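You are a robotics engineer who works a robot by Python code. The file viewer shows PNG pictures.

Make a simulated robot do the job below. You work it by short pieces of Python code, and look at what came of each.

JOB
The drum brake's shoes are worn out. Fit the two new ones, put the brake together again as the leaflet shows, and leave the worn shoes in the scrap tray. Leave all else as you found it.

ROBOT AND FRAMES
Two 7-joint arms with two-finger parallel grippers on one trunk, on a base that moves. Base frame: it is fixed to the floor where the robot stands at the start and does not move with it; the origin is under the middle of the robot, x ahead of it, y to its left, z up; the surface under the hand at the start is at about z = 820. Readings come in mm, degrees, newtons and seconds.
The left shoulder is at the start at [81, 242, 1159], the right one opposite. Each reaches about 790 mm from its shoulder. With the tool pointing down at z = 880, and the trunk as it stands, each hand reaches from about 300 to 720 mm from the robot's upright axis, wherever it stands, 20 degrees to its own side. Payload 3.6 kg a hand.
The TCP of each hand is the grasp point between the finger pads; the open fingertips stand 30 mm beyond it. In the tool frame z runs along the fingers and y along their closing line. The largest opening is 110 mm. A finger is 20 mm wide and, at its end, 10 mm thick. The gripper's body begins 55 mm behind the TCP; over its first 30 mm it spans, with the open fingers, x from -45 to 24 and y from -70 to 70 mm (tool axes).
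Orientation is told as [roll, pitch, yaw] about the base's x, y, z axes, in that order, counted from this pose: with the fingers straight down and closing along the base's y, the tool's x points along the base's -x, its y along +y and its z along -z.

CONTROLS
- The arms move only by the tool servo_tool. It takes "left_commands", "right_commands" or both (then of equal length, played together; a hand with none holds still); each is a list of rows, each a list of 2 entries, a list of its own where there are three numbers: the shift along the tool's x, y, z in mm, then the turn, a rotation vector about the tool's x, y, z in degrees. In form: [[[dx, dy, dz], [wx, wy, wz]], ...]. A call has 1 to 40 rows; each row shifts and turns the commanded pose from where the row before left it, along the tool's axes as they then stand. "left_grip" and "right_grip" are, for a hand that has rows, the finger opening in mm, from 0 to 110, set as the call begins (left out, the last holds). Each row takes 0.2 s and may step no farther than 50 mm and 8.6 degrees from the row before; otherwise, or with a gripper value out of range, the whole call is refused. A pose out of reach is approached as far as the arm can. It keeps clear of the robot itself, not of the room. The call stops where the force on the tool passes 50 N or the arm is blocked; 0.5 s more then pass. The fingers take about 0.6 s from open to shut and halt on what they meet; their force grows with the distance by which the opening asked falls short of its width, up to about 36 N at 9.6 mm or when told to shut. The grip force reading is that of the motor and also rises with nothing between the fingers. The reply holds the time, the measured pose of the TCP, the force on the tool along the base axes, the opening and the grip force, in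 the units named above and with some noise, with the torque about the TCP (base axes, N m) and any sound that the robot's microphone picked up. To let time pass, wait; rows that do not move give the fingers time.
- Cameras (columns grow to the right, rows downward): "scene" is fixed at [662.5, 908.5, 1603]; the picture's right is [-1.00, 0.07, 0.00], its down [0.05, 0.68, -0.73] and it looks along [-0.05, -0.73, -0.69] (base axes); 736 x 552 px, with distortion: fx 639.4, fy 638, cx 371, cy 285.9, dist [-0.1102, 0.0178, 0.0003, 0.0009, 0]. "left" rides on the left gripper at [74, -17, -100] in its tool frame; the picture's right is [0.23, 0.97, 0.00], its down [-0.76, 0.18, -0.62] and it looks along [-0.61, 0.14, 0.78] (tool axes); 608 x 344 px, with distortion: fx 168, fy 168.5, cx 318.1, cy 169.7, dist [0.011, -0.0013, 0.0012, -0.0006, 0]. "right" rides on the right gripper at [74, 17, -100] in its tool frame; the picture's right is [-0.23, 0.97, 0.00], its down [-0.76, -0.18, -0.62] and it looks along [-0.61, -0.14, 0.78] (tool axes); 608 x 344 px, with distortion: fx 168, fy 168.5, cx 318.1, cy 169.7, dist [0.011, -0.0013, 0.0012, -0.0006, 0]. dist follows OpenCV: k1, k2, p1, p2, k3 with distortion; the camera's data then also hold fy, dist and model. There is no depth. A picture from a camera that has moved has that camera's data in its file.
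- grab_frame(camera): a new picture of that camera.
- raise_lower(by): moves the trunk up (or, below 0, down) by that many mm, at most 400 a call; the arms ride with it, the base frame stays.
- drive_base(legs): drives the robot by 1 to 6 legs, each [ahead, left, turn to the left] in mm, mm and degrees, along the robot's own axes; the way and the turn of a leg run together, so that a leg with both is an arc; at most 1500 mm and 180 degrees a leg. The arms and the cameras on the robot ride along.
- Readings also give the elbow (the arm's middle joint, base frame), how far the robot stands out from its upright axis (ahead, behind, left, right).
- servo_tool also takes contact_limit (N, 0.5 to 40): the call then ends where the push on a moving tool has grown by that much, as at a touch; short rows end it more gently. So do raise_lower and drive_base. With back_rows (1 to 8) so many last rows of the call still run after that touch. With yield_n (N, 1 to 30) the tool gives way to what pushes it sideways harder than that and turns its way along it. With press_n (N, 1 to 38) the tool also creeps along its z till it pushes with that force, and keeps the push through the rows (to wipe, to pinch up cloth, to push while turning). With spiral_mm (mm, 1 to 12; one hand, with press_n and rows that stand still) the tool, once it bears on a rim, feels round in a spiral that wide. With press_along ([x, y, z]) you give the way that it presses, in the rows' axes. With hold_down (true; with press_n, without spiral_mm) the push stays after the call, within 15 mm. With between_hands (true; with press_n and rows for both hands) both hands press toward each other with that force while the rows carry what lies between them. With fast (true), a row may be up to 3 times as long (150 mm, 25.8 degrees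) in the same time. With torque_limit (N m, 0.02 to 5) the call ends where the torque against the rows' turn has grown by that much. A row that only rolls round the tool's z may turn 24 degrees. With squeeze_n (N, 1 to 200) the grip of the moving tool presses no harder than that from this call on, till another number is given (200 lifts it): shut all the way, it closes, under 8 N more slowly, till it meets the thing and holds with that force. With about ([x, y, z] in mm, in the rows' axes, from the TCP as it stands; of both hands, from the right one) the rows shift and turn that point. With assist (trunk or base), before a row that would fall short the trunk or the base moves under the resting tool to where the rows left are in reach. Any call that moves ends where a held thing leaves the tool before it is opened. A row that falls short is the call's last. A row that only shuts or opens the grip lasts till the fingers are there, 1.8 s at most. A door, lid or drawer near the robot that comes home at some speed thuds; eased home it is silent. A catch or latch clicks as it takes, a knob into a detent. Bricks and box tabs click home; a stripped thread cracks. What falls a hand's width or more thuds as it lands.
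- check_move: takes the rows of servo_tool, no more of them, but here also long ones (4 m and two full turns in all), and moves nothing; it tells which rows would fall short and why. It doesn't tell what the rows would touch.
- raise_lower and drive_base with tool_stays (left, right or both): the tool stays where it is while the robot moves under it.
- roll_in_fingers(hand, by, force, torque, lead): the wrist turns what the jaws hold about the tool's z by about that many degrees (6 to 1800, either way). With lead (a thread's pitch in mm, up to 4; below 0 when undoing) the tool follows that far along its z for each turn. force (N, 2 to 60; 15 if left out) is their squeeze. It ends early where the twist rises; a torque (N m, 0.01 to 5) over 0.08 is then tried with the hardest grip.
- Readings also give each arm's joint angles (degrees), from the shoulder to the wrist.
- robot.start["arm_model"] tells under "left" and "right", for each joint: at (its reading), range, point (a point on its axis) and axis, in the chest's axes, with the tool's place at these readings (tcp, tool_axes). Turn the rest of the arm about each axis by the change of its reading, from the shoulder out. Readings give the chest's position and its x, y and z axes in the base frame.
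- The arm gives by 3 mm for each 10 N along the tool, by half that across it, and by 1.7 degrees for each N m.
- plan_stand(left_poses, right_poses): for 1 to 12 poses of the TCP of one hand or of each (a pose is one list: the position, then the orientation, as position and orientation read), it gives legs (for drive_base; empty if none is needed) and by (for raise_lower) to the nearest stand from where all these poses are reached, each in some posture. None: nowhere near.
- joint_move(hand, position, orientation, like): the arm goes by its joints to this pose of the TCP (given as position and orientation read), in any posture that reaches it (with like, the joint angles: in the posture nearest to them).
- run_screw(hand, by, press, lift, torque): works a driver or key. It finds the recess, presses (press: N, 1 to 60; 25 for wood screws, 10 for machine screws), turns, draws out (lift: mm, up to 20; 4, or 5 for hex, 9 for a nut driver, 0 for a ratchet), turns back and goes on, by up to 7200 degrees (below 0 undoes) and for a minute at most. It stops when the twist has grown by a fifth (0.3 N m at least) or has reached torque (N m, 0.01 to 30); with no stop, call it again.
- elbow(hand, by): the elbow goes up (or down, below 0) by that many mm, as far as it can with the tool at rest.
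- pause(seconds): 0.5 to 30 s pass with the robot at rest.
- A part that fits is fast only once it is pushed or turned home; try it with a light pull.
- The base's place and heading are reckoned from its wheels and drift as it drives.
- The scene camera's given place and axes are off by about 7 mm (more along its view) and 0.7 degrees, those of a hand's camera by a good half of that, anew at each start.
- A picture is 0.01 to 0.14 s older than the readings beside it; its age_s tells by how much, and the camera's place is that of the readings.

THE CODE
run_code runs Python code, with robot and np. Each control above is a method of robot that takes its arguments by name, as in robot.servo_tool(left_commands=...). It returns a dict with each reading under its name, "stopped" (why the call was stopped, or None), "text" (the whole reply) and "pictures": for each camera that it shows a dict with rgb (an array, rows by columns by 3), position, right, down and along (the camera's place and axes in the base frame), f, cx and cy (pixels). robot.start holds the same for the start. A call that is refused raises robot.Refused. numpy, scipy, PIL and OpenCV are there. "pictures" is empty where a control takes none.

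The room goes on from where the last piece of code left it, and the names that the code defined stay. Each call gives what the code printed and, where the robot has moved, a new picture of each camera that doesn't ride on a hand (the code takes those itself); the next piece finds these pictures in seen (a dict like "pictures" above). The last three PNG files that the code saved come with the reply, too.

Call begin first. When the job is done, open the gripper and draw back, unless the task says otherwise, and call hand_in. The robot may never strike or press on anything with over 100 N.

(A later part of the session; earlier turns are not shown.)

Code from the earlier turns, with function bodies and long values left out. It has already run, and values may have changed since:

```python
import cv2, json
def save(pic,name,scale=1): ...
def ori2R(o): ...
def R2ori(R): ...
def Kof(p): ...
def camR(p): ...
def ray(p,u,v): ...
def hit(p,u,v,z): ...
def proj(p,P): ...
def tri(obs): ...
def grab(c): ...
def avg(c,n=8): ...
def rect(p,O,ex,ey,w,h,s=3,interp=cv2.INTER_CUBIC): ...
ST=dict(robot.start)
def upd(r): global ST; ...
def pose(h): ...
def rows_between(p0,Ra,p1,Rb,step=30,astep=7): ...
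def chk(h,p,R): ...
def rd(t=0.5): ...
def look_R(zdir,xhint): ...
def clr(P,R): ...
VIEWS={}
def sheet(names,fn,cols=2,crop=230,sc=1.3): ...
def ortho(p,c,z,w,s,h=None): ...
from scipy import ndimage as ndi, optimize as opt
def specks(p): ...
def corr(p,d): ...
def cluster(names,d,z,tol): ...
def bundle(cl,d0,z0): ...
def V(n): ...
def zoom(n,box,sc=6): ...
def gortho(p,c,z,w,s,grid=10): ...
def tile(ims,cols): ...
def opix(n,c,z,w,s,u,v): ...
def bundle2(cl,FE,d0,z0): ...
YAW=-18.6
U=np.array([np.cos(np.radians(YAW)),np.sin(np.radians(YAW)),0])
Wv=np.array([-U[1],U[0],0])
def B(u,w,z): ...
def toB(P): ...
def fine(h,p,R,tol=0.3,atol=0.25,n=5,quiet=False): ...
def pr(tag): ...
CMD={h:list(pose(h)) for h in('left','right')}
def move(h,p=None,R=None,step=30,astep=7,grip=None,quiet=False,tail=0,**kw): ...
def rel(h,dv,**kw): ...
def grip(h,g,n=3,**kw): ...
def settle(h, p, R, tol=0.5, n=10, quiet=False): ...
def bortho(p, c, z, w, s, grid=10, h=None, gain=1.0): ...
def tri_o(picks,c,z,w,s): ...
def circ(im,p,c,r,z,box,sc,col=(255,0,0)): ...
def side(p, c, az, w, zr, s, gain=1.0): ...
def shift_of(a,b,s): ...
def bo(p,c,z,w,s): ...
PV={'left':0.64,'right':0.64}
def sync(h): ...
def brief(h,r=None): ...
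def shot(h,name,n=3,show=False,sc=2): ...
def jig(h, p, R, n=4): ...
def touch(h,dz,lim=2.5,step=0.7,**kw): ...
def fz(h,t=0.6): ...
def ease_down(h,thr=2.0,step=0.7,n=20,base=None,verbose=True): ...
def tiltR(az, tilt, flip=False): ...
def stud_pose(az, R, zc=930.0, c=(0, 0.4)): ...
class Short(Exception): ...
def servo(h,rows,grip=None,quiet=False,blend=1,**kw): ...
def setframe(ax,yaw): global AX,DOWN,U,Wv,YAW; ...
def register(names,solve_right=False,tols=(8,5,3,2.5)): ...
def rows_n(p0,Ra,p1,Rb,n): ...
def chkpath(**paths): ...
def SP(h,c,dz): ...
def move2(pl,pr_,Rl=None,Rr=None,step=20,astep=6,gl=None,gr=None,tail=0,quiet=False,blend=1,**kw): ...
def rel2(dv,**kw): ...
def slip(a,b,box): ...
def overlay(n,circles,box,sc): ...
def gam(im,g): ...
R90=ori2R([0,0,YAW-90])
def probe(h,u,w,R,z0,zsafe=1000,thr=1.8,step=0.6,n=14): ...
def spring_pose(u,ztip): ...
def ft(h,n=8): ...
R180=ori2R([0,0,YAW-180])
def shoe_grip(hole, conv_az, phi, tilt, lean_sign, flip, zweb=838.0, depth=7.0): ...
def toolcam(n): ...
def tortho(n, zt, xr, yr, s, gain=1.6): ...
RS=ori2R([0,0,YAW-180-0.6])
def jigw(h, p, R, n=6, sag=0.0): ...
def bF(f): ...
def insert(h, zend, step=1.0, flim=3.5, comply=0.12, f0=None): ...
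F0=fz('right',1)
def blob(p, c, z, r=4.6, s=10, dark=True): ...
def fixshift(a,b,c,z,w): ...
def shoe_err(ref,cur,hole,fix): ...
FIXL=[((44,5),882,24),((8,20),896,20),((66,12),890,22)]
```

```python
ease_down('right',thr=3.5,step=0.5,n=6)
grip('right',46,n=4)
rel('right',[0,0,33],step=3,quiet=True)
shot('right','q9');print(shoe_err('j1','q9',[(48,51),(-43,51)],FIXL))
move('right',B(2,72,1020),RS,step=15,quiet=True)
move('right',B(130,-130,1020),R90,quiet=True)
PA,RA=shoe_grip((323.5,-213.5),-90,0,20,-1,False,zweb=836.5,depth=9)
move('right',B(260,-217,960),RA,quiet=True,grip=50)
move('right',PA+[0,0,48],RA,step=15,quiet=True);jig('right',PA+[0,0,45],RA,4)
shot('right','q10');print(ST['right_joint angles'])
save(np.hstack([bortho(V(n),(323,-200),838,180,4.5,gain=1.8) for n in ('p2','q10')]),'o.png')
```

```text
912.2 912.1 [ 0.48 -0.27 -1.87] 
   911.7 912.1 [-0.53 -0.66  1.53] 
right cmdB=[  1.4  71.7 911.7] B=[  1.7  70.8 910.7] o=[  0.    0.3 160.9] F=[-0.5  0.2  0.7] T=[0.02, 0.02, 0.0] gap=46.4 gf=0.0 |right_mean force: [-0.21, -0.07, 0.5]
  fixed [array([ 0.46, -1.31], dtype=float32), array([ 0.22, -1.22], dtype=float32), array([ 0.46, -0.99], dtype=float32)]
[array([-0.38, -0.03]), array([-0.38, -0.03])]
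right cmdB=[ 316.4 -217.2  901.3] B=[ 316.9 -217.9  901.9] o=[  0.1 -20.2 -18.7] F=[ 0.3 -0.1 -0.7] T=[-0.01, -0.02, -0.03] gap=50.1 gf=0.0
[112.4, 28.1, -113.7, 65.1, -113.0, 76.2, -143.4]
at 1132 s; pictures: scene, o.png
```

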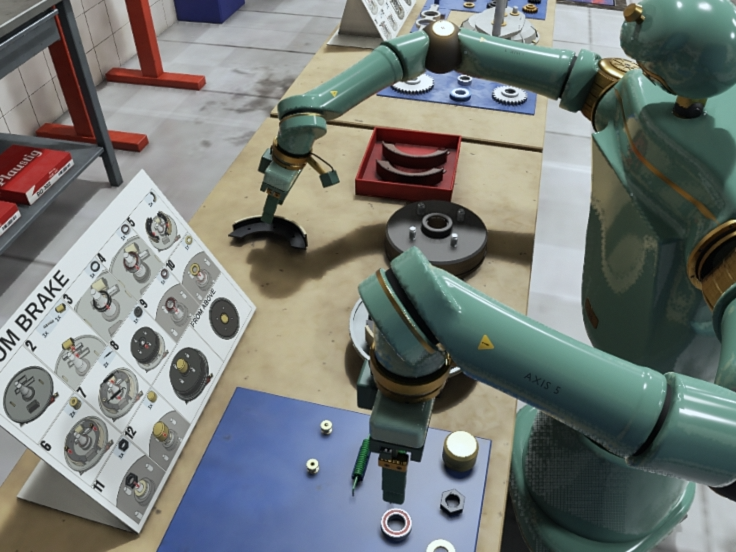

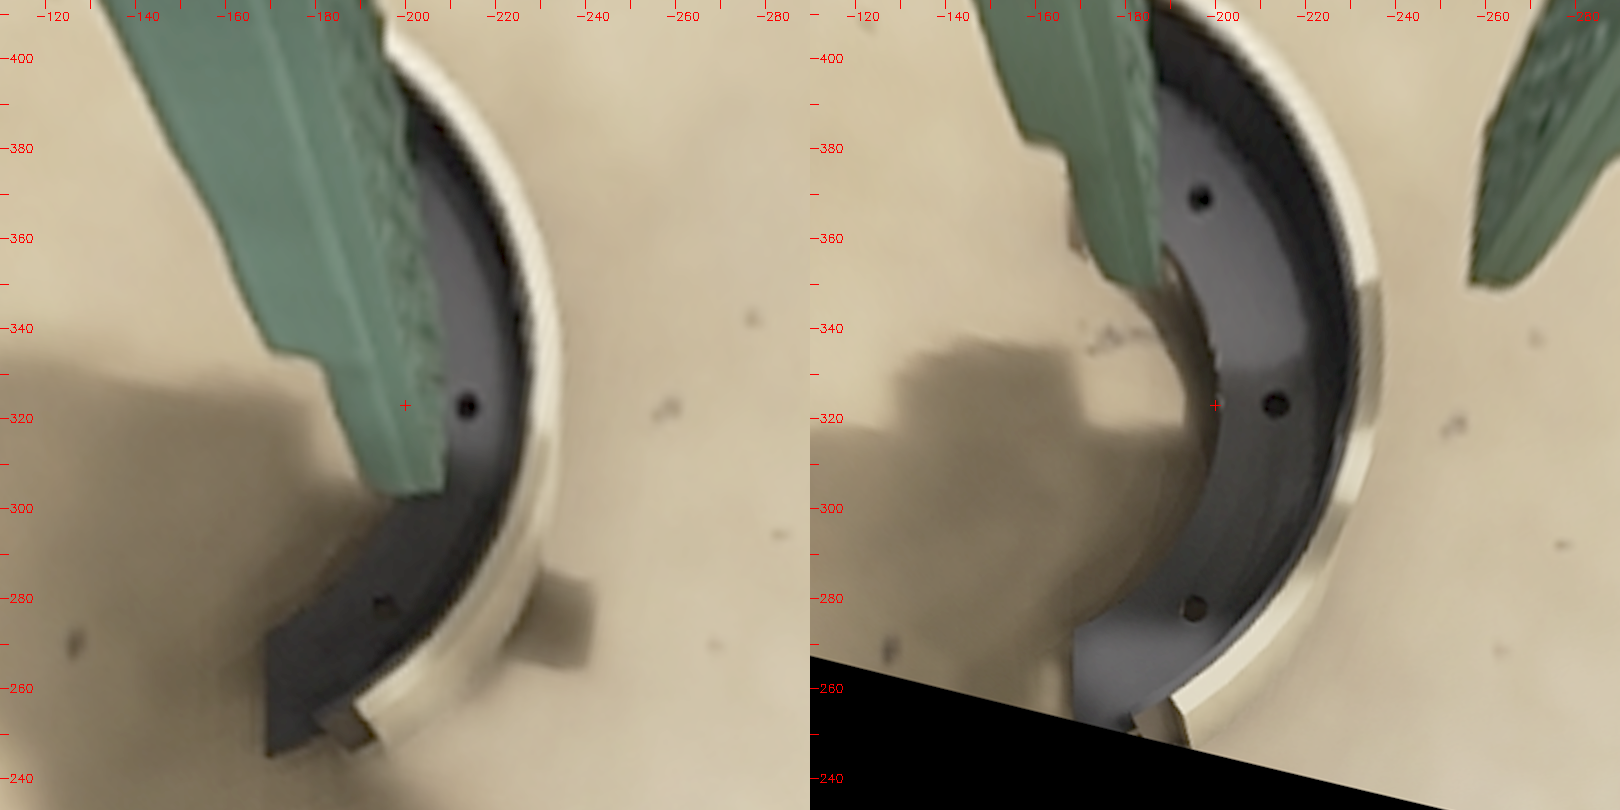

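```python
PA,RA=shoe_grip((323.8,-213.5),-90.7,0,20,-1,False,zweb=836.5,depth=9)
r=move('right',PA,RA,step=2.5,contact_limit=3,tail=1)
assert not r['stopped']
grip('right',0,n=8,squeeze_n=15,quiet=True);grip('right',0,n=3,squeeze_n=200)
rel('right',[-3,0,14],step=2,blend=0,tail=2)
r=move('right',PA-85*U+[0,0,14],RA,step=6,contact_limit=4);assert not r['stopped']
r=move('right',PA-85*U+[0,0,2],RA,step=2,contact_limit=3,quiet=True)
ease_down('right',thr=3,n=10,verbose=False)
grip('right',46,n=4)
rel('right',[0,0,50],step=5,quiet=True)
move('right',B(238.8,-217.6,915),ori2R([0,0,YAW-0.7]),step=10,quiet=True)
jig('right',B(238.8,-217.6,900),ori2R([0,0,YAW-0.7]),4)
shot('right','q11');print(ST['right_joint angles'])
hs=[blob(V('q11'),h,838) for h in [(284.3,-196.7),(238.5,-213.5),(193,-195.6)]];print(hs)
save(bortho(V('q11'),(238,-200),838,180,4.5,gain=1.8),'o.png')
```

```text
right cmdB=[ 316.5 -217.   856.3] B=[ 315.5 -216.6  856.9] o=[ -0.2 -19.6 -19.2] F=[0.5 0.6 0.3] T=[0.01, -0.01, -0.03] gap=50.1 gf=0.1
right cmdB=[ 316.5 -217.   856.3] B=[ 315.6 -216.3  856.7] o=[  0.  -19.9 -19.2] F=[ 0.7 -0.8 -0.4] T=[0.0, -0.05, 0.01] gap=33.5 gf=35.5 |right_mean force: [0.03, -0.19, -0.11]
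right cmdB=[ 313.6 -217.9  870.3] B=[ 313.5 -218.3  870.6] o=[  0.  -19.9 -19.2] F=[ 0.4 -0.3 -3.4] T=[0.01, 0.02, -0.03] gap=33.5 gf=34.7 |right_mean force: [-0.01, -0.3, -2.86]
right cmdB=[ 231.6 -217.1  870.3] B=[ 231.8 -217.4  870.7] o=[  0.  -19.9 -19.2] F=[-0.8 -0.5 -2. ] T=[-0.02, 0.04, 0.0] gap=33.5 gf=35.0
right cmdB=[ 231.6 -217.1  854.7] B=[ 231.6 -217.1  856.9] o=[ -0.1 -19.9 -19.2] F=[-0.3 -0.4 -0.4] T=[0.0, -0.01, 0.03] gap=45.6 gf=0.0 |right_mean force: [0.16, -0.22, -0.16]
right cmdB=[ 238.8 -217.7  900.1] B=[ 239.4 -219.2  900.8] o=[  0.1  -0.1 -19.1] F=[0.3 0.  1.2] T=[-0.02, 0.04, 0.0] gap=45.6 gf=0.0
[114.7, 29.7, -114.3, 69.8, -100.8, 91.2, -151.9]
[array([ 283.5, -196.8]), array([ 237.7, -214.6]), array([ 193.5, -195.2])]
at 1161 s; pictures: scene, o.png
```

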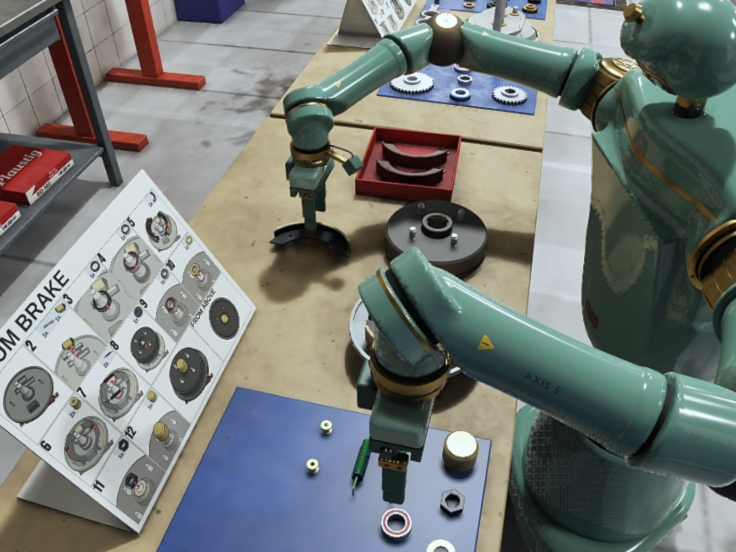

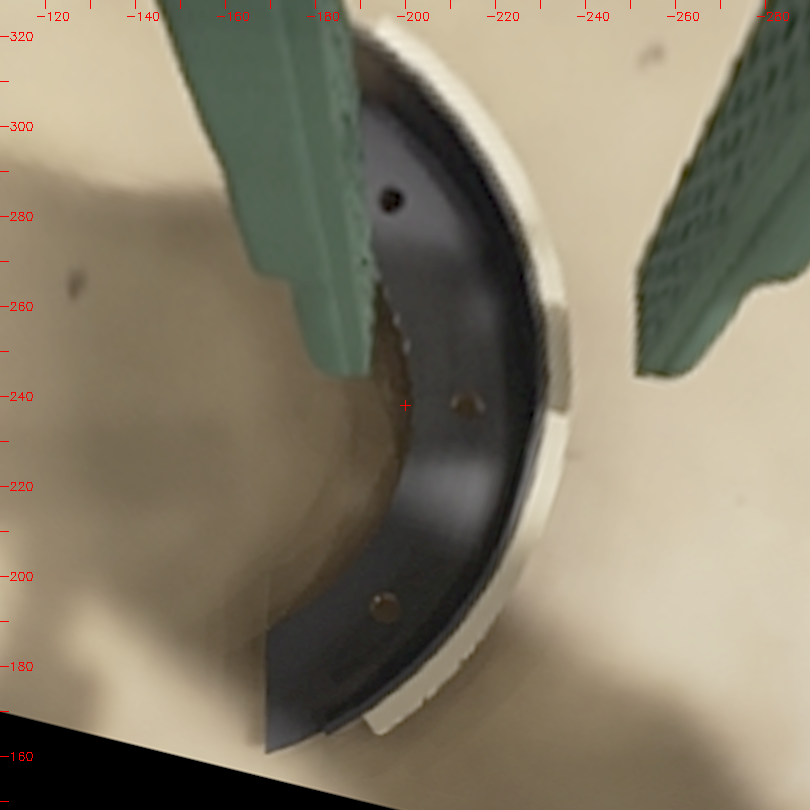

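```python
RA2=ori2R([0,0,YAW-0.85])
r=move('right',B(239.1,-217.9,862),RA2,step=2.5,contact_limit=3,tail=1)
assert not r['stopped']
grip('right',0,n=8,squeeze_n=15,quiet=True);grip('right',0,n=3,squeeze_n=200)
rel('right',[0,0,60],step=5,tail=2,blend=0)
rel('right',[0,0,50],step=10,quiet=True)
shot('right','q12')
save(np.hstack([tortho(n,24,(-20,85),(-25,55),6) for n in ('j16','q2','q12')]),'o.png')
```

```text
right cmdB=[ 239.  -217.8  862. ] B=[ 238.2 -217.2  862.4] o=[  0.    0.  -19.7] F=[0.5 0.4 0.7] T=[0.01, 0.01, -0.03] gap=45.6 gf=0.1
right cmdB=[ 239.  -217.8  862. ] B=[ 238.7 -217.5  862.1] o=[  0.    0.1 -19.6] F=[-0.4  0.1 -0.1] T=[0.02, -0.01, 0.0] gap=33.0 gf=35.2 |right_mean force: [-0.09, 0.08, 0.05]
right cmdB=[ 239.  -217.8  922. ] B=[ 239.9 -218.2  922.9] o=[ -0.1   0.1 -19.6] F=[-0.4  0.3 -2.8] T=[0.01, 0.0, -0.03] gap=33.0 gf=35.8 |right_mean force: [-0.13, -0.16, -2.55]
at 1173 s; pictures: scene, o.png
```

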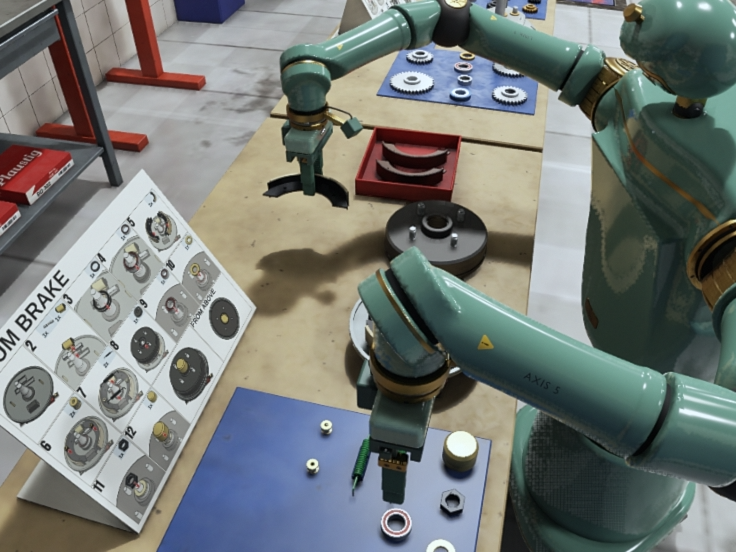

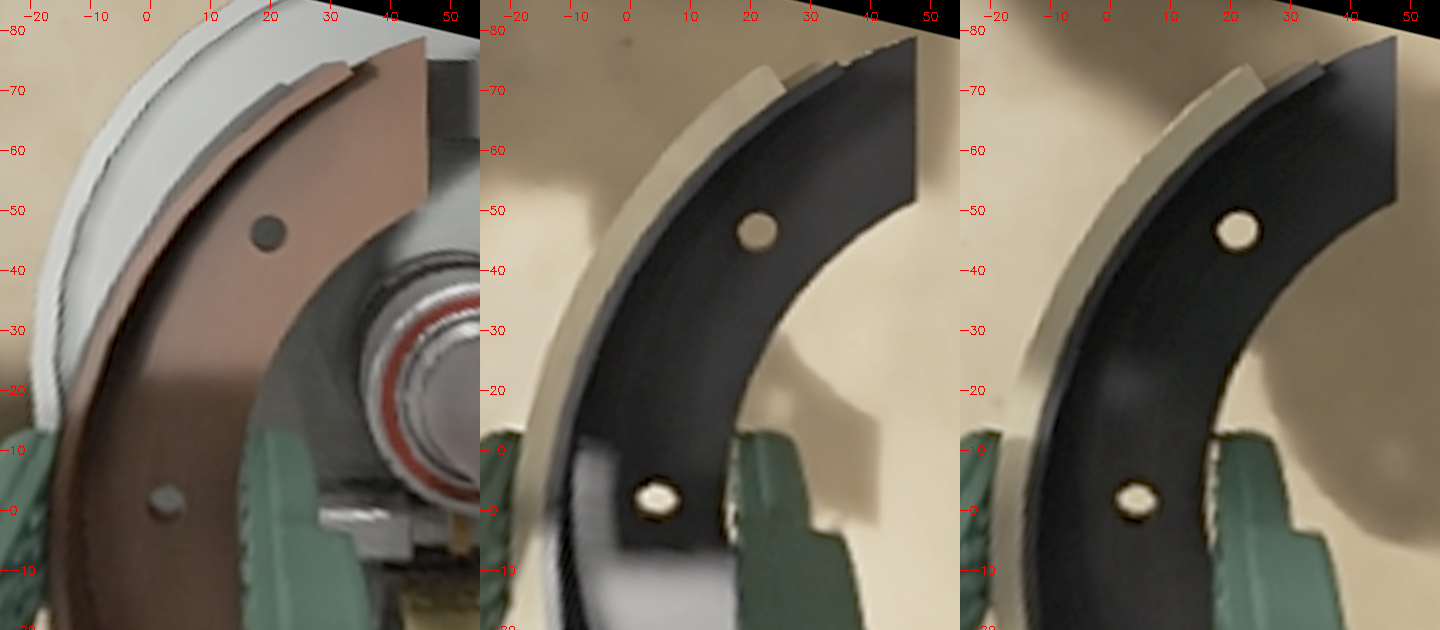

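```python
RS2=ori2R([0,0,YAW-0.6])
move('right',B(200,-190,1020),RS2,step=15,quiet=True)
move('right',B(1.3,-71.1,1020),RS2,step=15,quiet=True)
move('right',B(1.3,-71.1,965),RS2,step=8,quiet=True,contact_limit=4)
PV['right']=max(PV['right'],0.5)
jigw('right',B(1.3,-71.1,945),RS2,8,sag=0.7)
r=move('right',B(1.3,-71.1,931),RS2,step=1.5,contact_limit=2.5,blend=0)
shot('right','q13')
FIXR=[((-15,-12),896,20),((-8,18),896,20),((-60,16),895,16)]
fs=[fixshift('j12','q13',c,z,w) for c,z,w in FIXR];print(fs,[fixshift('j13','q13',c,z,w) for c,z,w in FIXR])
zw=VIEWS['q13']['tcp'][2]-24
print(blob(V('q13'),(-45,-49.4),zw)-np.mean(fs,0)-blob(V('j12'),(-45,-49.4),888))
save(np.hstack([bortho(V('j12'),(-10,-35),895,130,6,gain=1.6),bortho(V('q13'),(-10,-35),895,130,6,gain=1.6)]),'o.png')
```

```text
mean err [-0.65  0.9   0.19] k 0.85 rot [ 0.09 -0.1  -0.01]
right cmdB=[  1.3 -71.1 945. ] B=[  1.7 -70.7 942.8] o=[ -0.1  -0.1 -19.1] F=[ 0.  -0.1 -3. ] T=[-0.04, 0.0, 0.01] gap=33.0 gf=34.5
right cmdB=[  1.3 -71.1 931. ] B=[  0.9 -71.4 931.2] o=[ -0.1  -0.1 -19.2] F=[-0.2  0.4 -3.3] T=[0.0, 0.04, 0.0] gap=33.0 gf=35.3
Traceback (most recent call last):
  File "code97", line 11, in <module>
    fs=[fixshift('j12','q13',c,z,w) for c,z,w in FIXR];print(fs,[fixshift('j13','q13',c,z,w) for c,z,w in FIXR])
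                                                                 ~~~~~~~~^^^^^^^^^^^^^^^^^^^
  File "code93", line 14, in fixshift
    A=bo(V(a),c,z,w,6);Bb=bo(V(b),c,z,w,6);return shift_of(A,Bb,6)
                                                  ~~~~~~~~^^^^^^^^
  File "code27", line 5, in shift_of
    cc,M=cv2.findTransformECC(a,b,M,cv2.MOTION_TRANSLATION,(3,100,1e-5),None,5)
         ~~~~~~~~~~~~~~~~~~~~^^^^^^^^^^^^^^^^^^^^^^^^^^^^^^^^^^^^^^^^^^^^^^^^^^
cv2.error: OpenCV(4.12.0) /io/opencv/modules/video/src/ecc.cpp:589: error: (-7:Iterations do not converge) The algorithm stopped before its convergence. The correlation is going to be minimized. Images may be uncorrelated or non-overlapped in function 'findTransformECC'
at 1188 s; pictures: scene
```

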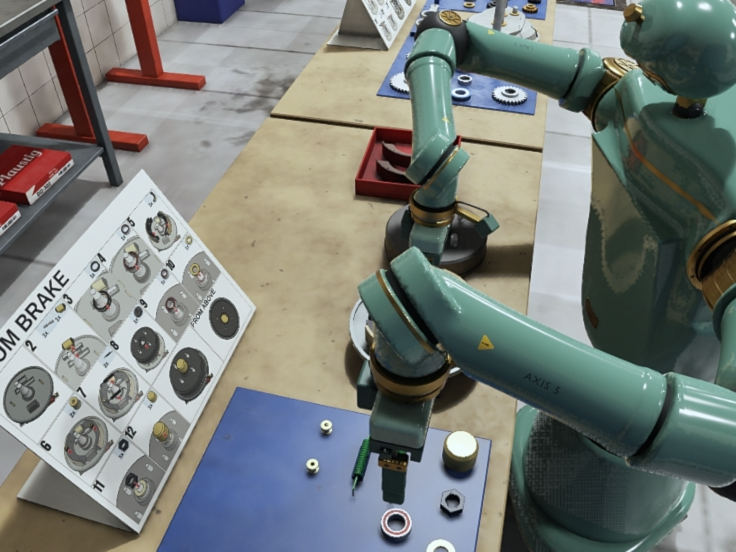

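```python
print(fs)
zw=VIEWS['q13']['tcp'][2]-24
print(blob(V('q13'),(-45,-49.4),zw)-np.mean(fs[:2],0)-blob(V('j12'),(-45,-49.4),888))
F0=fz('right',1)
ok=insert('right',913.5,f0=F0)
shot('right','q14')
save(np.hstack([bortho(V('j13'),(-15,-35),888,130,6,gain=1.6),bortho(V('q14'),(-15,-35),888,130,6,gain=1.6)]),'o.png')
```

```text
[array([-0.14,  0.41], dtype=float32), array([-0.13,  0.63], dtype=float32), array([ -3.21, -13.97], dtype=float32)]
[ 0.44 -0.72]
   [  1.3 -71.1 930. ] 929.6 [0.2 0.  0. ] [-2.5  1.3 -2. ] 
   [  1.3 -71.1 929. ] 928.0 [0.5 0.2 0.3] [-5.1  2.5 -1. ] 
   [  1.3 -71.1 928. ] 927.9 [0.2 0.2 0.8] [-0.3  0.9 -1. ] 
   [  1.3 -71.1 927. ] 926.1 [0.1 0.2 0.1] [-1.6  1.6  1. ] 
   [  1.3 -71.1 926. ] 925.7 [ 0.4 -0.   0. ] [-5.7  1.3  1. ] 
   [  1.3 -71.1 925. ] 924.3 [-0.5 -0.   0. ] [-1.6  1.6  0. ] 
   [  1.3 -71.1 924. ] 923.9 [0.6 0.4 0.4] [-5.1  2.5 -2. ] 
   [  1.3 -71.1 923. ] 923.0 [0.5 0.2 0. ] [-0.6  1.9  2. ] 
   [  1.3 -71.1 922. ] 921.1 [ 0.6  0.5 -0.2] [-1.3  0.6 -2. ] 
   [  1.3 -71.1 921. ] 919.8 [ 0.5 -0.4  0.1] [-2.2  3.5  0. ] 
   [  1.3 -71.1 920. ] 919.0 [0.2 0.1 0.4] [-0.3  0.9 -1. ] 
   [  1.3 -71.1 919. ] 918.3 [0.4 1.1 0.2] [ 4.1 -2.8  2. ] 
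   [  1.3 -71.1 918. ] 917.8 [0.1 0.5 0.3] [ 2.5  1.9 -1. ] 
   [  1.3 -71.1 917. ] 916.2 [ 0.2  0.  -0.3] [-3.8 -1.3  1. ] 
   [  1.3 -71.1 916. ] 914.9 [0.4 0.4 0.1] [-1.9 -0.6  0. ] 
   [  1.3 -71.1 915. ] 913.8 [ 0.3  0.3 -0.3] [-0.3 -2.2  2. ] 
   [  1.3 -71.1 914. ] 913.3 [-0.1  0.3 -0.2] [1.6 1.6 2. ] 
   [  1.3 -71.1 913.5] 911.4 [0.  0.  0.9] [-0.6  5.1 -2. ]
at 1203 s; pictures: scene, o.png
```

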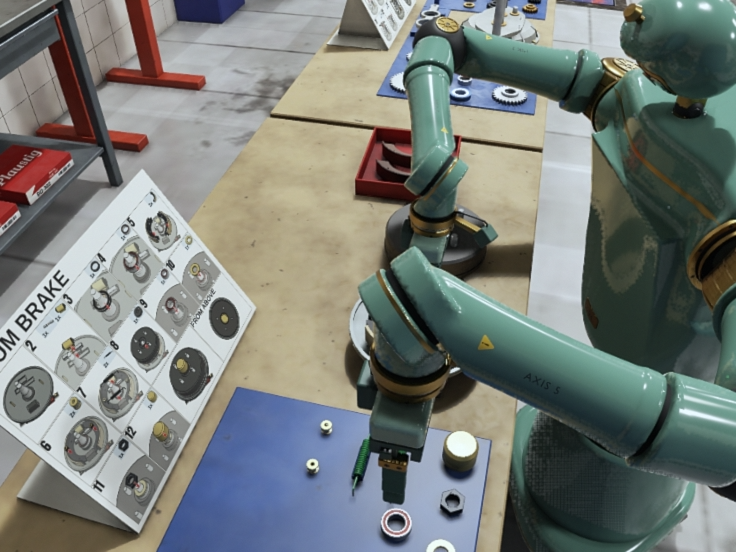

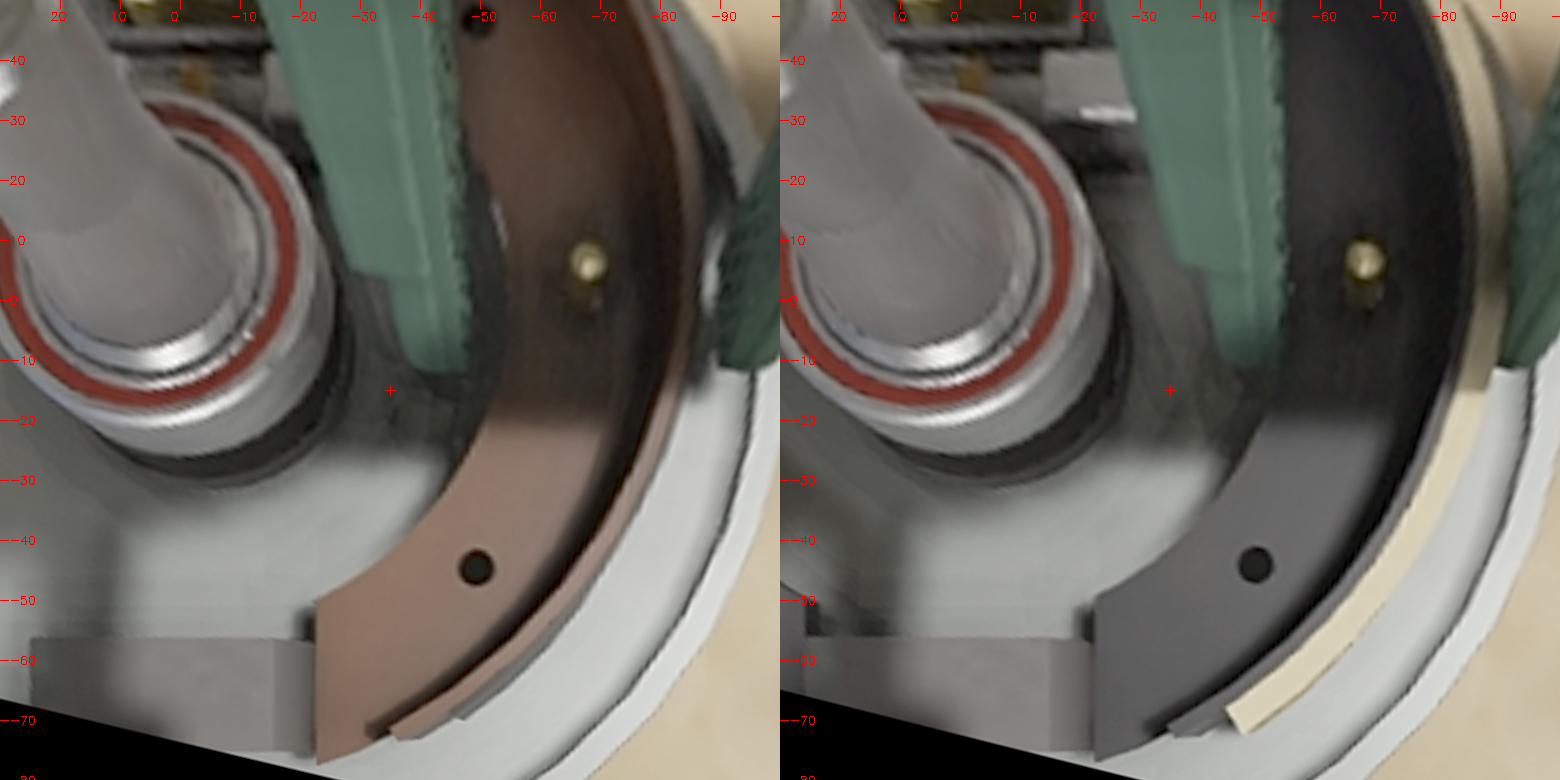

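```python
rel('right',0.4*Wv-0.2*U,blend=0,quiet=True)
ease_down('right',thr=4,step=0.5,n=6,base=F0)
grip('right',46,n=4)
rel('right',[0,0,33],step=3,quiet=True)
shot('right','q15');print(shoe_err('j12','q15',[(46,-49.4),(-45,-49.4)],FIXR[:2]))
move('right',B(1,-71,1020),RS2,step=15,quiet=True)
move('right',B(40,-220,1040),R90,quiet=True,grip=30)
move('right',B(60,-380,1060),R180,quiet=True)
move('left',B(0,150,1020),ori2R([0,0,YAW-45]),quiet=True,grip=90)
move('left',B(0,0,1000),R90,quiet=True);jig('left',B(0,0,1000),R90,4);shot('left','v1')
FIXA=[((-15,-12),896,20),((-8,18),896,20),((62,0),895,24)]
print(shoe_err('i1','v1',[(46,51),(-45,51),(46,-49.4),(-45,-49.4)],FIXA))
save(np.hstack([bortho(V(n),(0,0),888,200,4,gain=1.5) for n in ['i1','v1']]),'o.png')
```

```text
913.0 911.4 [-0.15  0.12 -1.61] 
   912.5 911.4 [ 0.06  0.11 -1.67] 
   912.0 911.3 [ 0.79 -0.53  1.12] 
   911.5 911.3 [ 1.45 -0.86  1.95] 
right cmdB=[  1.1 -70.7 911.5] B=[  0.4 -70.8 914. ] o=[  0.1   0.2 -19.1] F=[ 0.4  0.5 -0.3] T=[-0.01, -0.01, -0.01] gap=46.2 gf=0.1 |right_mean force: [-0.07, -0.12, -0.21]
  fixed [array([-0.  ,  0.61], dtype=float32), array([0.04, 0.27], dtype=float32)]
[array([-0.12, -0.44]), array([-0.32, -0.14])]
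left cmdB=[  -0.1   -0.  1000.1] B=[  -0.7   -0.4 1000.5] o=[   0.2   -0.3 -108.9] F=[-1.2 -0.2  0.2] T=[0.01, 0.0, -0.01] gap=89.6 gf=0.1
  fixed [array([ 0.71, -0.32], dtype=float32), array([0.46, 0.1 ], dtype=float32), array([0.61, 0.02], dtype=float32)]
[array([-0.29, -0.03]), array([-0.59,  0.17]), array([-0.09, -0.33]), array([-0.19, -0.03])]
at 1226 s; pictures: scene, o.png
```

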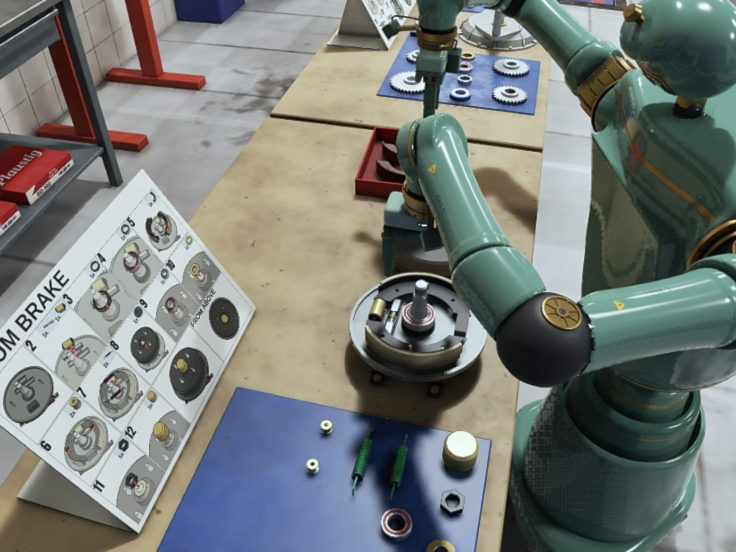

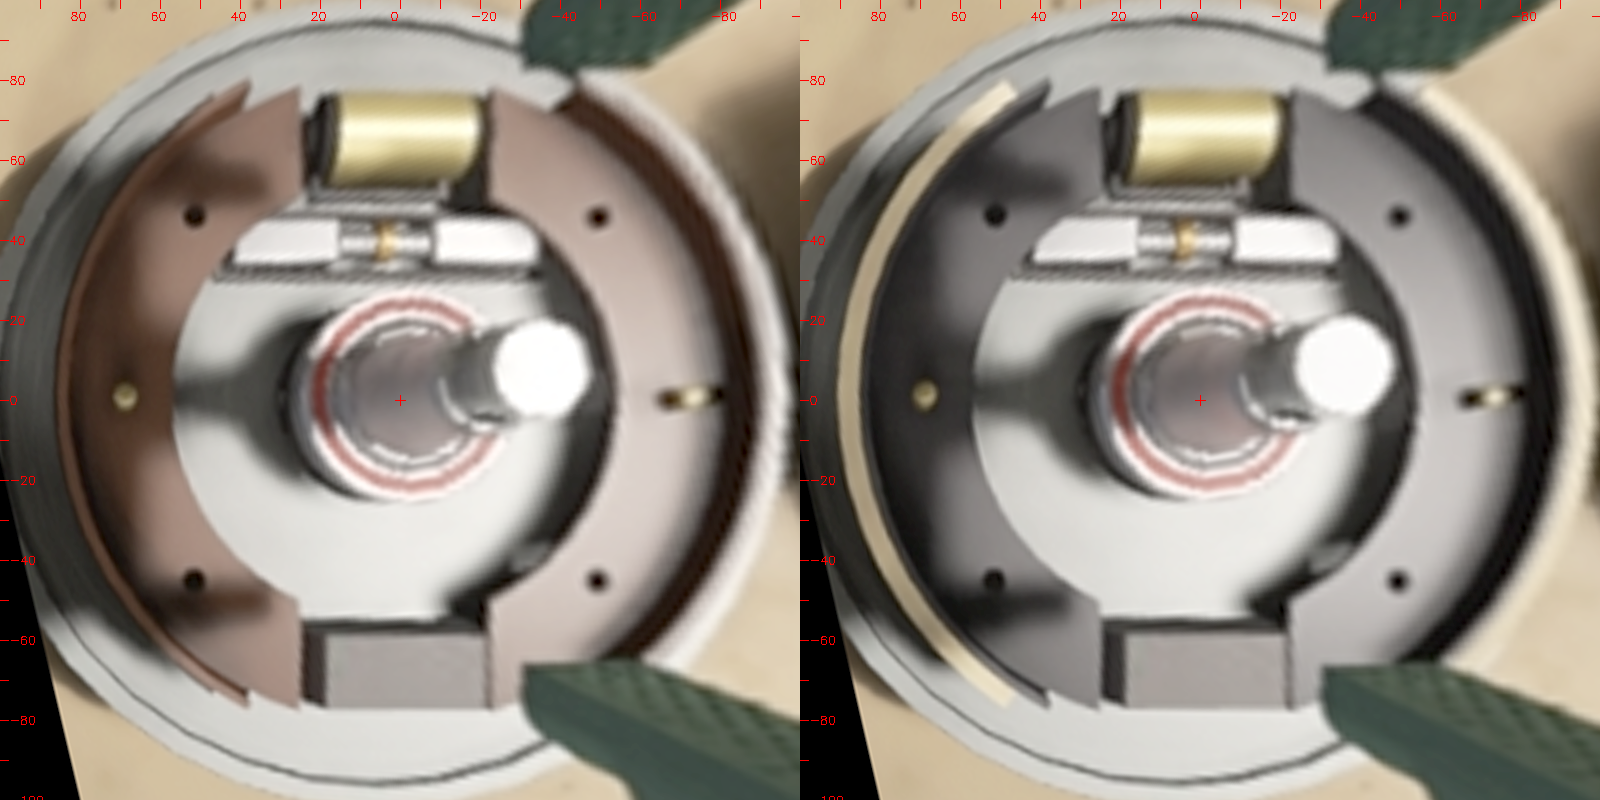

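```python
move('left',B(95.1,255.1,1000),R90,quiet=True,grip=26)
move('left',B(95.1,255.1,890),R90,step=15,quiet=True)
jig('left',B(95.1,255.1,886),R90,4)
shot('left','v2')
print(fixshift('k7','v2',(95,258),838,24))
r=move('left',B(95.1,255.1,857),R90,step=2,contact_limit=2.5,tail=1);assert not r['stopped']
grip('left',0,n=8,squeeze_n=12,quiet=True);grip('left',0,n=3,squeeze_n=200)
shot('left','v3')
rel('left',[0,0,40],step=5,quiet=True)
shot('left','v4')
save(np.hstack([tortho(n,19.5,(-15,25),(-20,20),10,1.2) for n in ('k3','k5','k6','v4')]),'o.png')
```

```text
left cmdB=[ 95.2 255.2 886. ] B=[ 96.1 256.3 885.6] o=[   0.4    0.1 -108.6] F=[0.1 0.5 0.3] T=[-0.02, -0.01, 0.02] gap=26.2 gf=0.0
[ 0.4  -0.31]
left cmdB=[ 95.1 255.  857. ] B=[ 95.1 254.3 857.2] o=[   0.4    0.1 -108.5] F=[-0.1  0.3 -0.6] T=[-0.03, -0.03, -0.03] gap=26.2 gf=0.2
left cmdB=[ 95.1 255.  857. ] B=[ 97.  255.6 858.4] o=[   0.     0.1 -108.6] F=[ 0.  -0.1  0.8] T=[0.03, -0.02, 0.03] gap=14.6 gf=32.0 |left_mean force: [-0.32, -0.29, 0.3]
at 1243 s; pictures: scene, o.png
```

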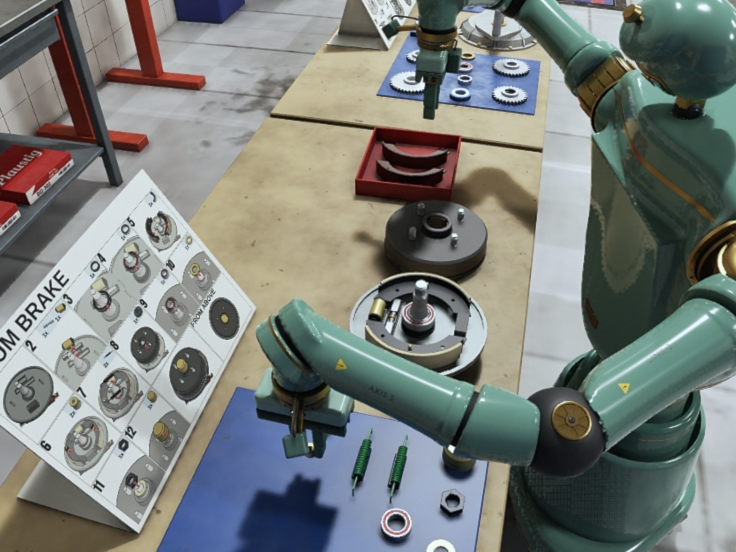

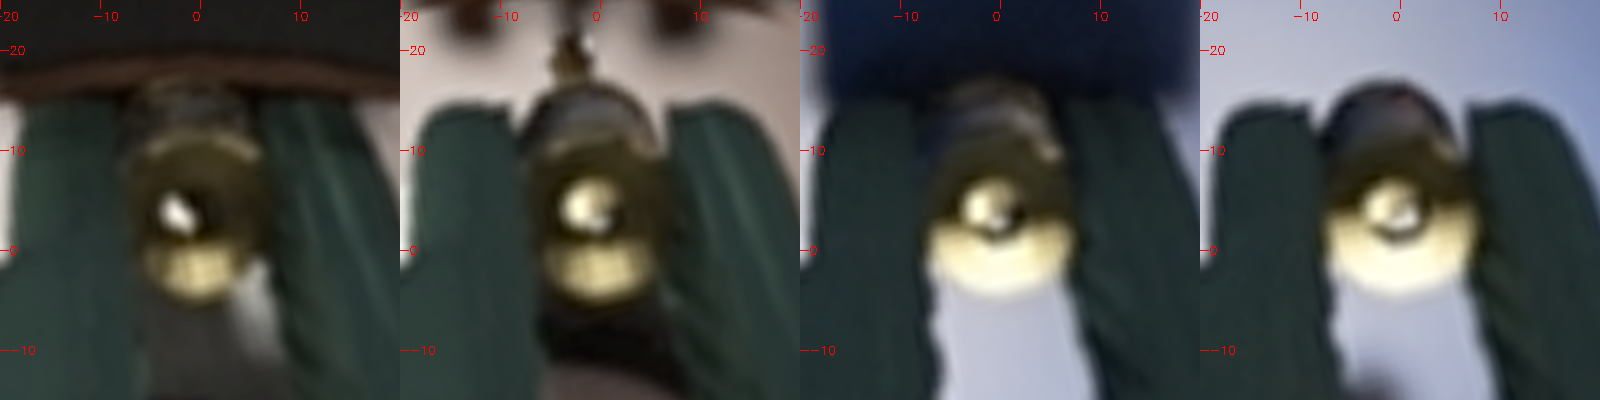

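```python
def pixshift(a,b,boxes):
    out=[]
    for x0,y0,x1,y1 in boxes:
        f=lambda n:cv2.resize(VIEWS[n]['rgb'][y0:y1,x0:x1],None,fx=4,fy=4,interpolation=cv2.INTER_CUBIC)
        try: out.append(-shift_of(f(a),f(b),4)[::-1])
        except cv2.error: out.append(None)
    return out
def handerr(ref,cur,fix):
    # true hand offset (bench u,w) against the reference picture, from fixed things
    q=dict(VIEWS[cur]);q['position']=VIEWS[cur]['position'].copy()
    fs=[]
    for c,z,w in fix:
        try: fs.append(fixshift(ref,cur,c,z,w))
        except cv2.error: pass
    d=toB(VIEWS[cur]['tcp'])-toB(VIEWS[ref]['tcp'])
    print('  fs',np.array(fs).round(2).tolist(),'pose diff',d)
    return d[:2]-np.median(fs,0)
move('left',B(95,255,1000),R90,step=20,quiet=True)
move('left',B(1.7,65.3,1000),R90,step=20,quiet=True)
move('left',B(1.7,65.3,950),R90,step=10,quiet=True)
jig('left',B(1.7,65.3,942.5),R90,6)
shot('left','v5')
FIXB=[((-15,12),896,18),((62,12),895,22),((15,15),896,16)]
print(handerr('k5','v5',FIXB))
save(np.hstack([bortho(V(n),(10,45),895,130,6,gain=1.6) for n in ('k5','v5')]),'o.png')
save(np.hstack([tortho(n,19.5,(-15,35),(-20,20),10,1.6) for n in ('k5','v5')]),'o2.png')
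```

```text
left cmdB=[  1.8  65.2 942.6] B=[  2.5  64.5 943.8] o=[   0.     0.1 -108.6] F=[0.5 0.5 0.4] T=[-0.02, 0.02, -0.01] gap=14.6 gf=32.0
  fs [[1.1100000143051147, -0.8600000143051147], [0.36000001430511475, -0.3199999928474426], [0.41999998688697815, -0.4099999964237213]] pose diff [ 1.02 -0.71 -0.14]
[ 0.6 -0.3]
at 1252 s; pictures: scene, o.png, o2.png
```

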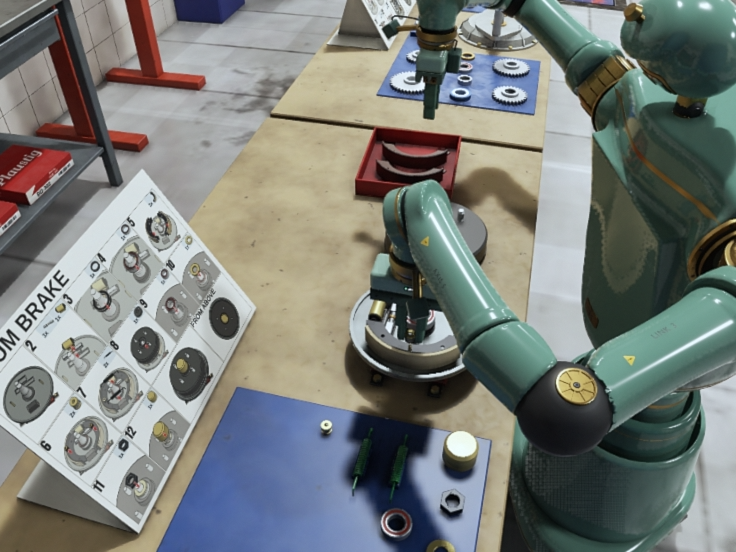

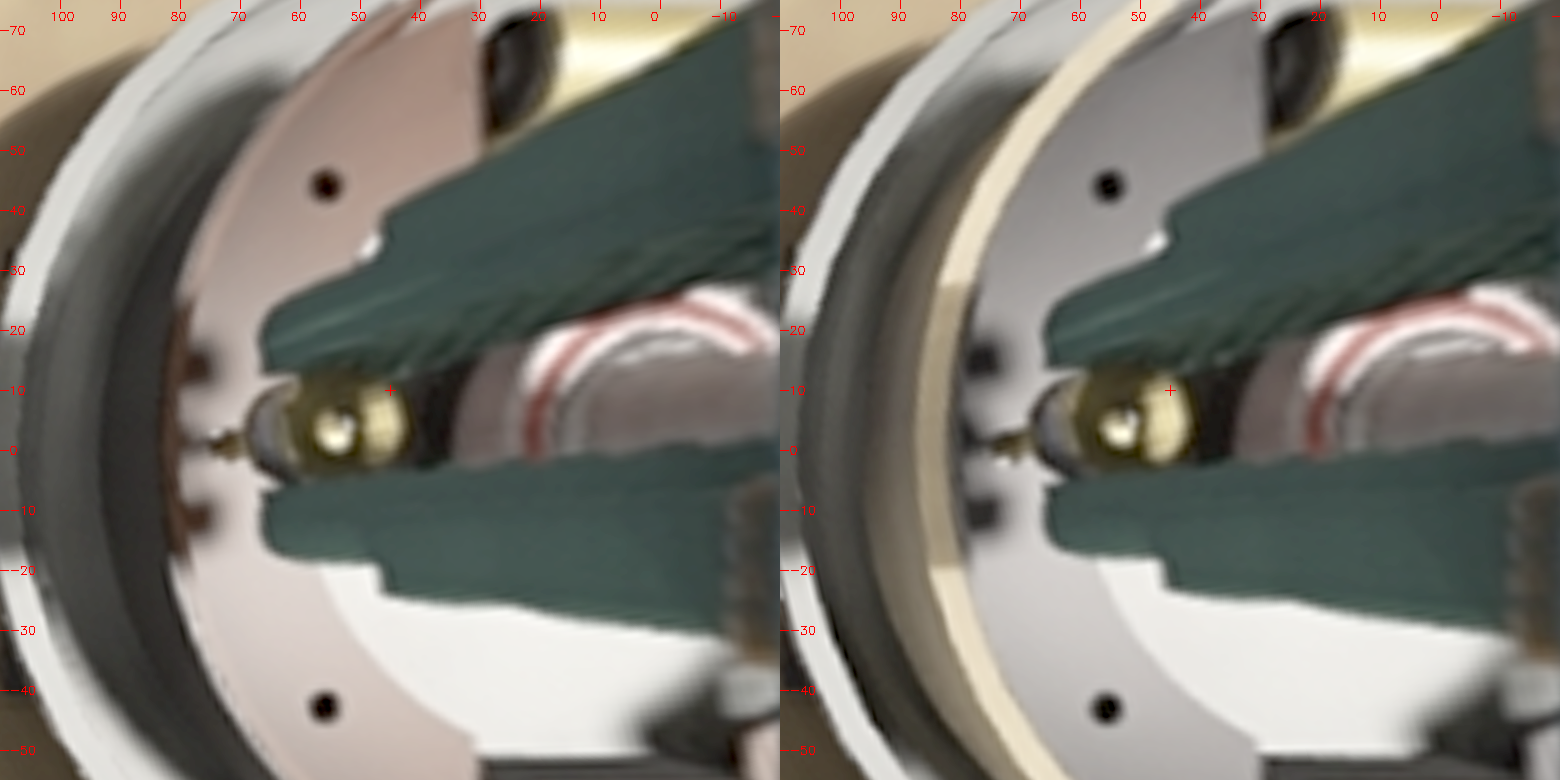

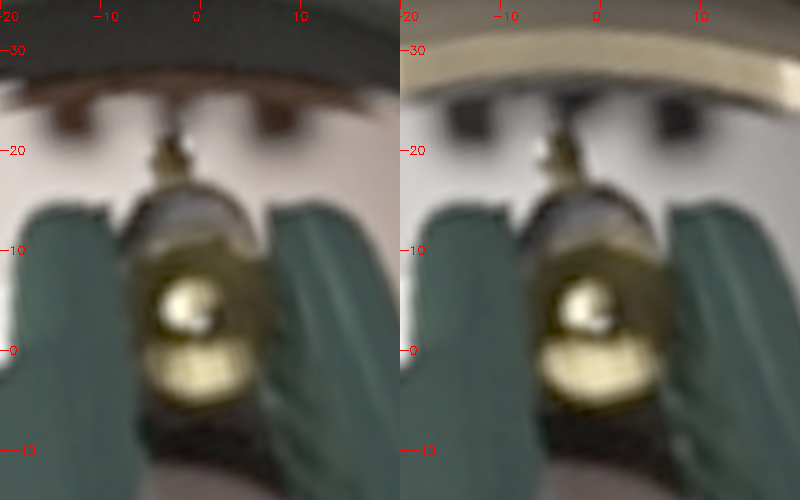

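```python
rel('left',-0.6*U+0.1*Wv+[0,0,-8],step=2,blend=0,contact_limit=2.5)
F0=fz('left',1)
ok=insert('left',921.5,f0=F0,flim=4)
shot('left','v6')
if ok: insert('left',915.5,step=0.7,f0=F0,flim=13,comply=0.05)
shot('left','v7')
save(np.hstack([gam(zoom(n,(270,70,370,190),5),1.4) for n in ('k3','v6','v7')]),'o.png')
```

```text
left cmdB=[  1.2  65.3 934.6] B=[  1.3  65.2 935.5] o=[   0.     0.1 -108.6] F=[ 0.1  1.4 -0.2] T=[0.03, 0.02, 0.0] gap=14.6 gf=32.1
   [  1.2  65.3 933.6] 933.4 [ 0.1 -0.6  0.1] [ 0.  -6.3  3. ] 
   [  1.2  65.3 932.6] 933.1 [-0.5 -0.2  0.1] [ 5.4 -0.3  0. ] 
   [  1.2  65.3 931.6] 931.2 [ 0.  -0.1  0.1] [-1.   2.8  0. ] 
   [  1.2  65.3 930.6] 930.0 [ 0.2 -0.2  0.3] [-0.3  0.9  1. ] 
   [  1.2  65.3 929.6] 929.8 [-0.3 -0.5 -0.2] [ 0.9  0.3 -1. ] 
   [  1.2  65.3 928.6] 928.2 [ 0.4 -0.   1.5] [0. 0. 3.] 
   [  1.2  65.3 927.6] 928.5 [-0.1  0.1  0.9] [1.9 0.6 0. ] 
   [  1.2  65.3 926.6] 928.2 [0.8 0.6 0.6] [ 0.6  1.3 -2. ] 
   [  1.2  65.3 925.6] 924.8 [1.9 0.4 0.6] [ 5.1 -5.7  2. ] 
   [  1.4  65.4 924.6] 924.4 [ 0.5 -0.1  0.7] [ 1.3 -0.6  0. ] 
   [  1.4  65.4 923.6] 924.6 [-0.  -0.2  0.4] [ 1.3 -0.6  0. ] 
   [  1.4  65.4 922.6] 921.7 [-0.4  0.2 -0. ] [-0.3 -2.2 -2. ] 
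   [  1.4  65.4 921.6] 922.3 [ 0.1 -0.1  0. ] [-0.9 -0.3 -3. ] 
   [  1.4  65.4 921.5] 922.4 [-0.4  0.3 -0.2] [ 1.9  0.6 -3. ] 
   [  1.4  65.4 920.8] 921.8 [-0.2 -0.2  0.2] [-1.9 -3.8  3. ] 
   [  1.4  65.4 920.1] 921.4 [ 0.2 -0.4  1. ] [5.7 1.9 0. ] 
   [  1.4  65.4 919.4] 921.4 [ 0.7 -0.1  1.4] [-0.3 -5.4 -2. ] 
   [  1.4  65.4 918.7] 921.7 [-0.5  1.8  5.9] [ 2.2  2.9 -3. ] snap
   [  1.4  65.5 918. ] 921.7 [0.3 3.5 6.4] [7.3 3.5 0. ] 
   [  1.4  65.6 917.3] 921.7 [-0.9  0.6  8.8] [ 3.2  6.3 -1. ] 
   [  1.4  65.6 916.6] 921.7 [-1.6  0.4 11.3] [ 1.2 12.  -3. ] 
   [  1.3  65.7 915.9] 921.7 [-1.4  1.  10.8] [ 1.2 12.   1. ] 
   [  1.2  65.7 915.5] 921.7 [ 0.7  1.8 12.9] [3.8 4.4 2. ]
at 1272 s; pictures: scene, o.png
```

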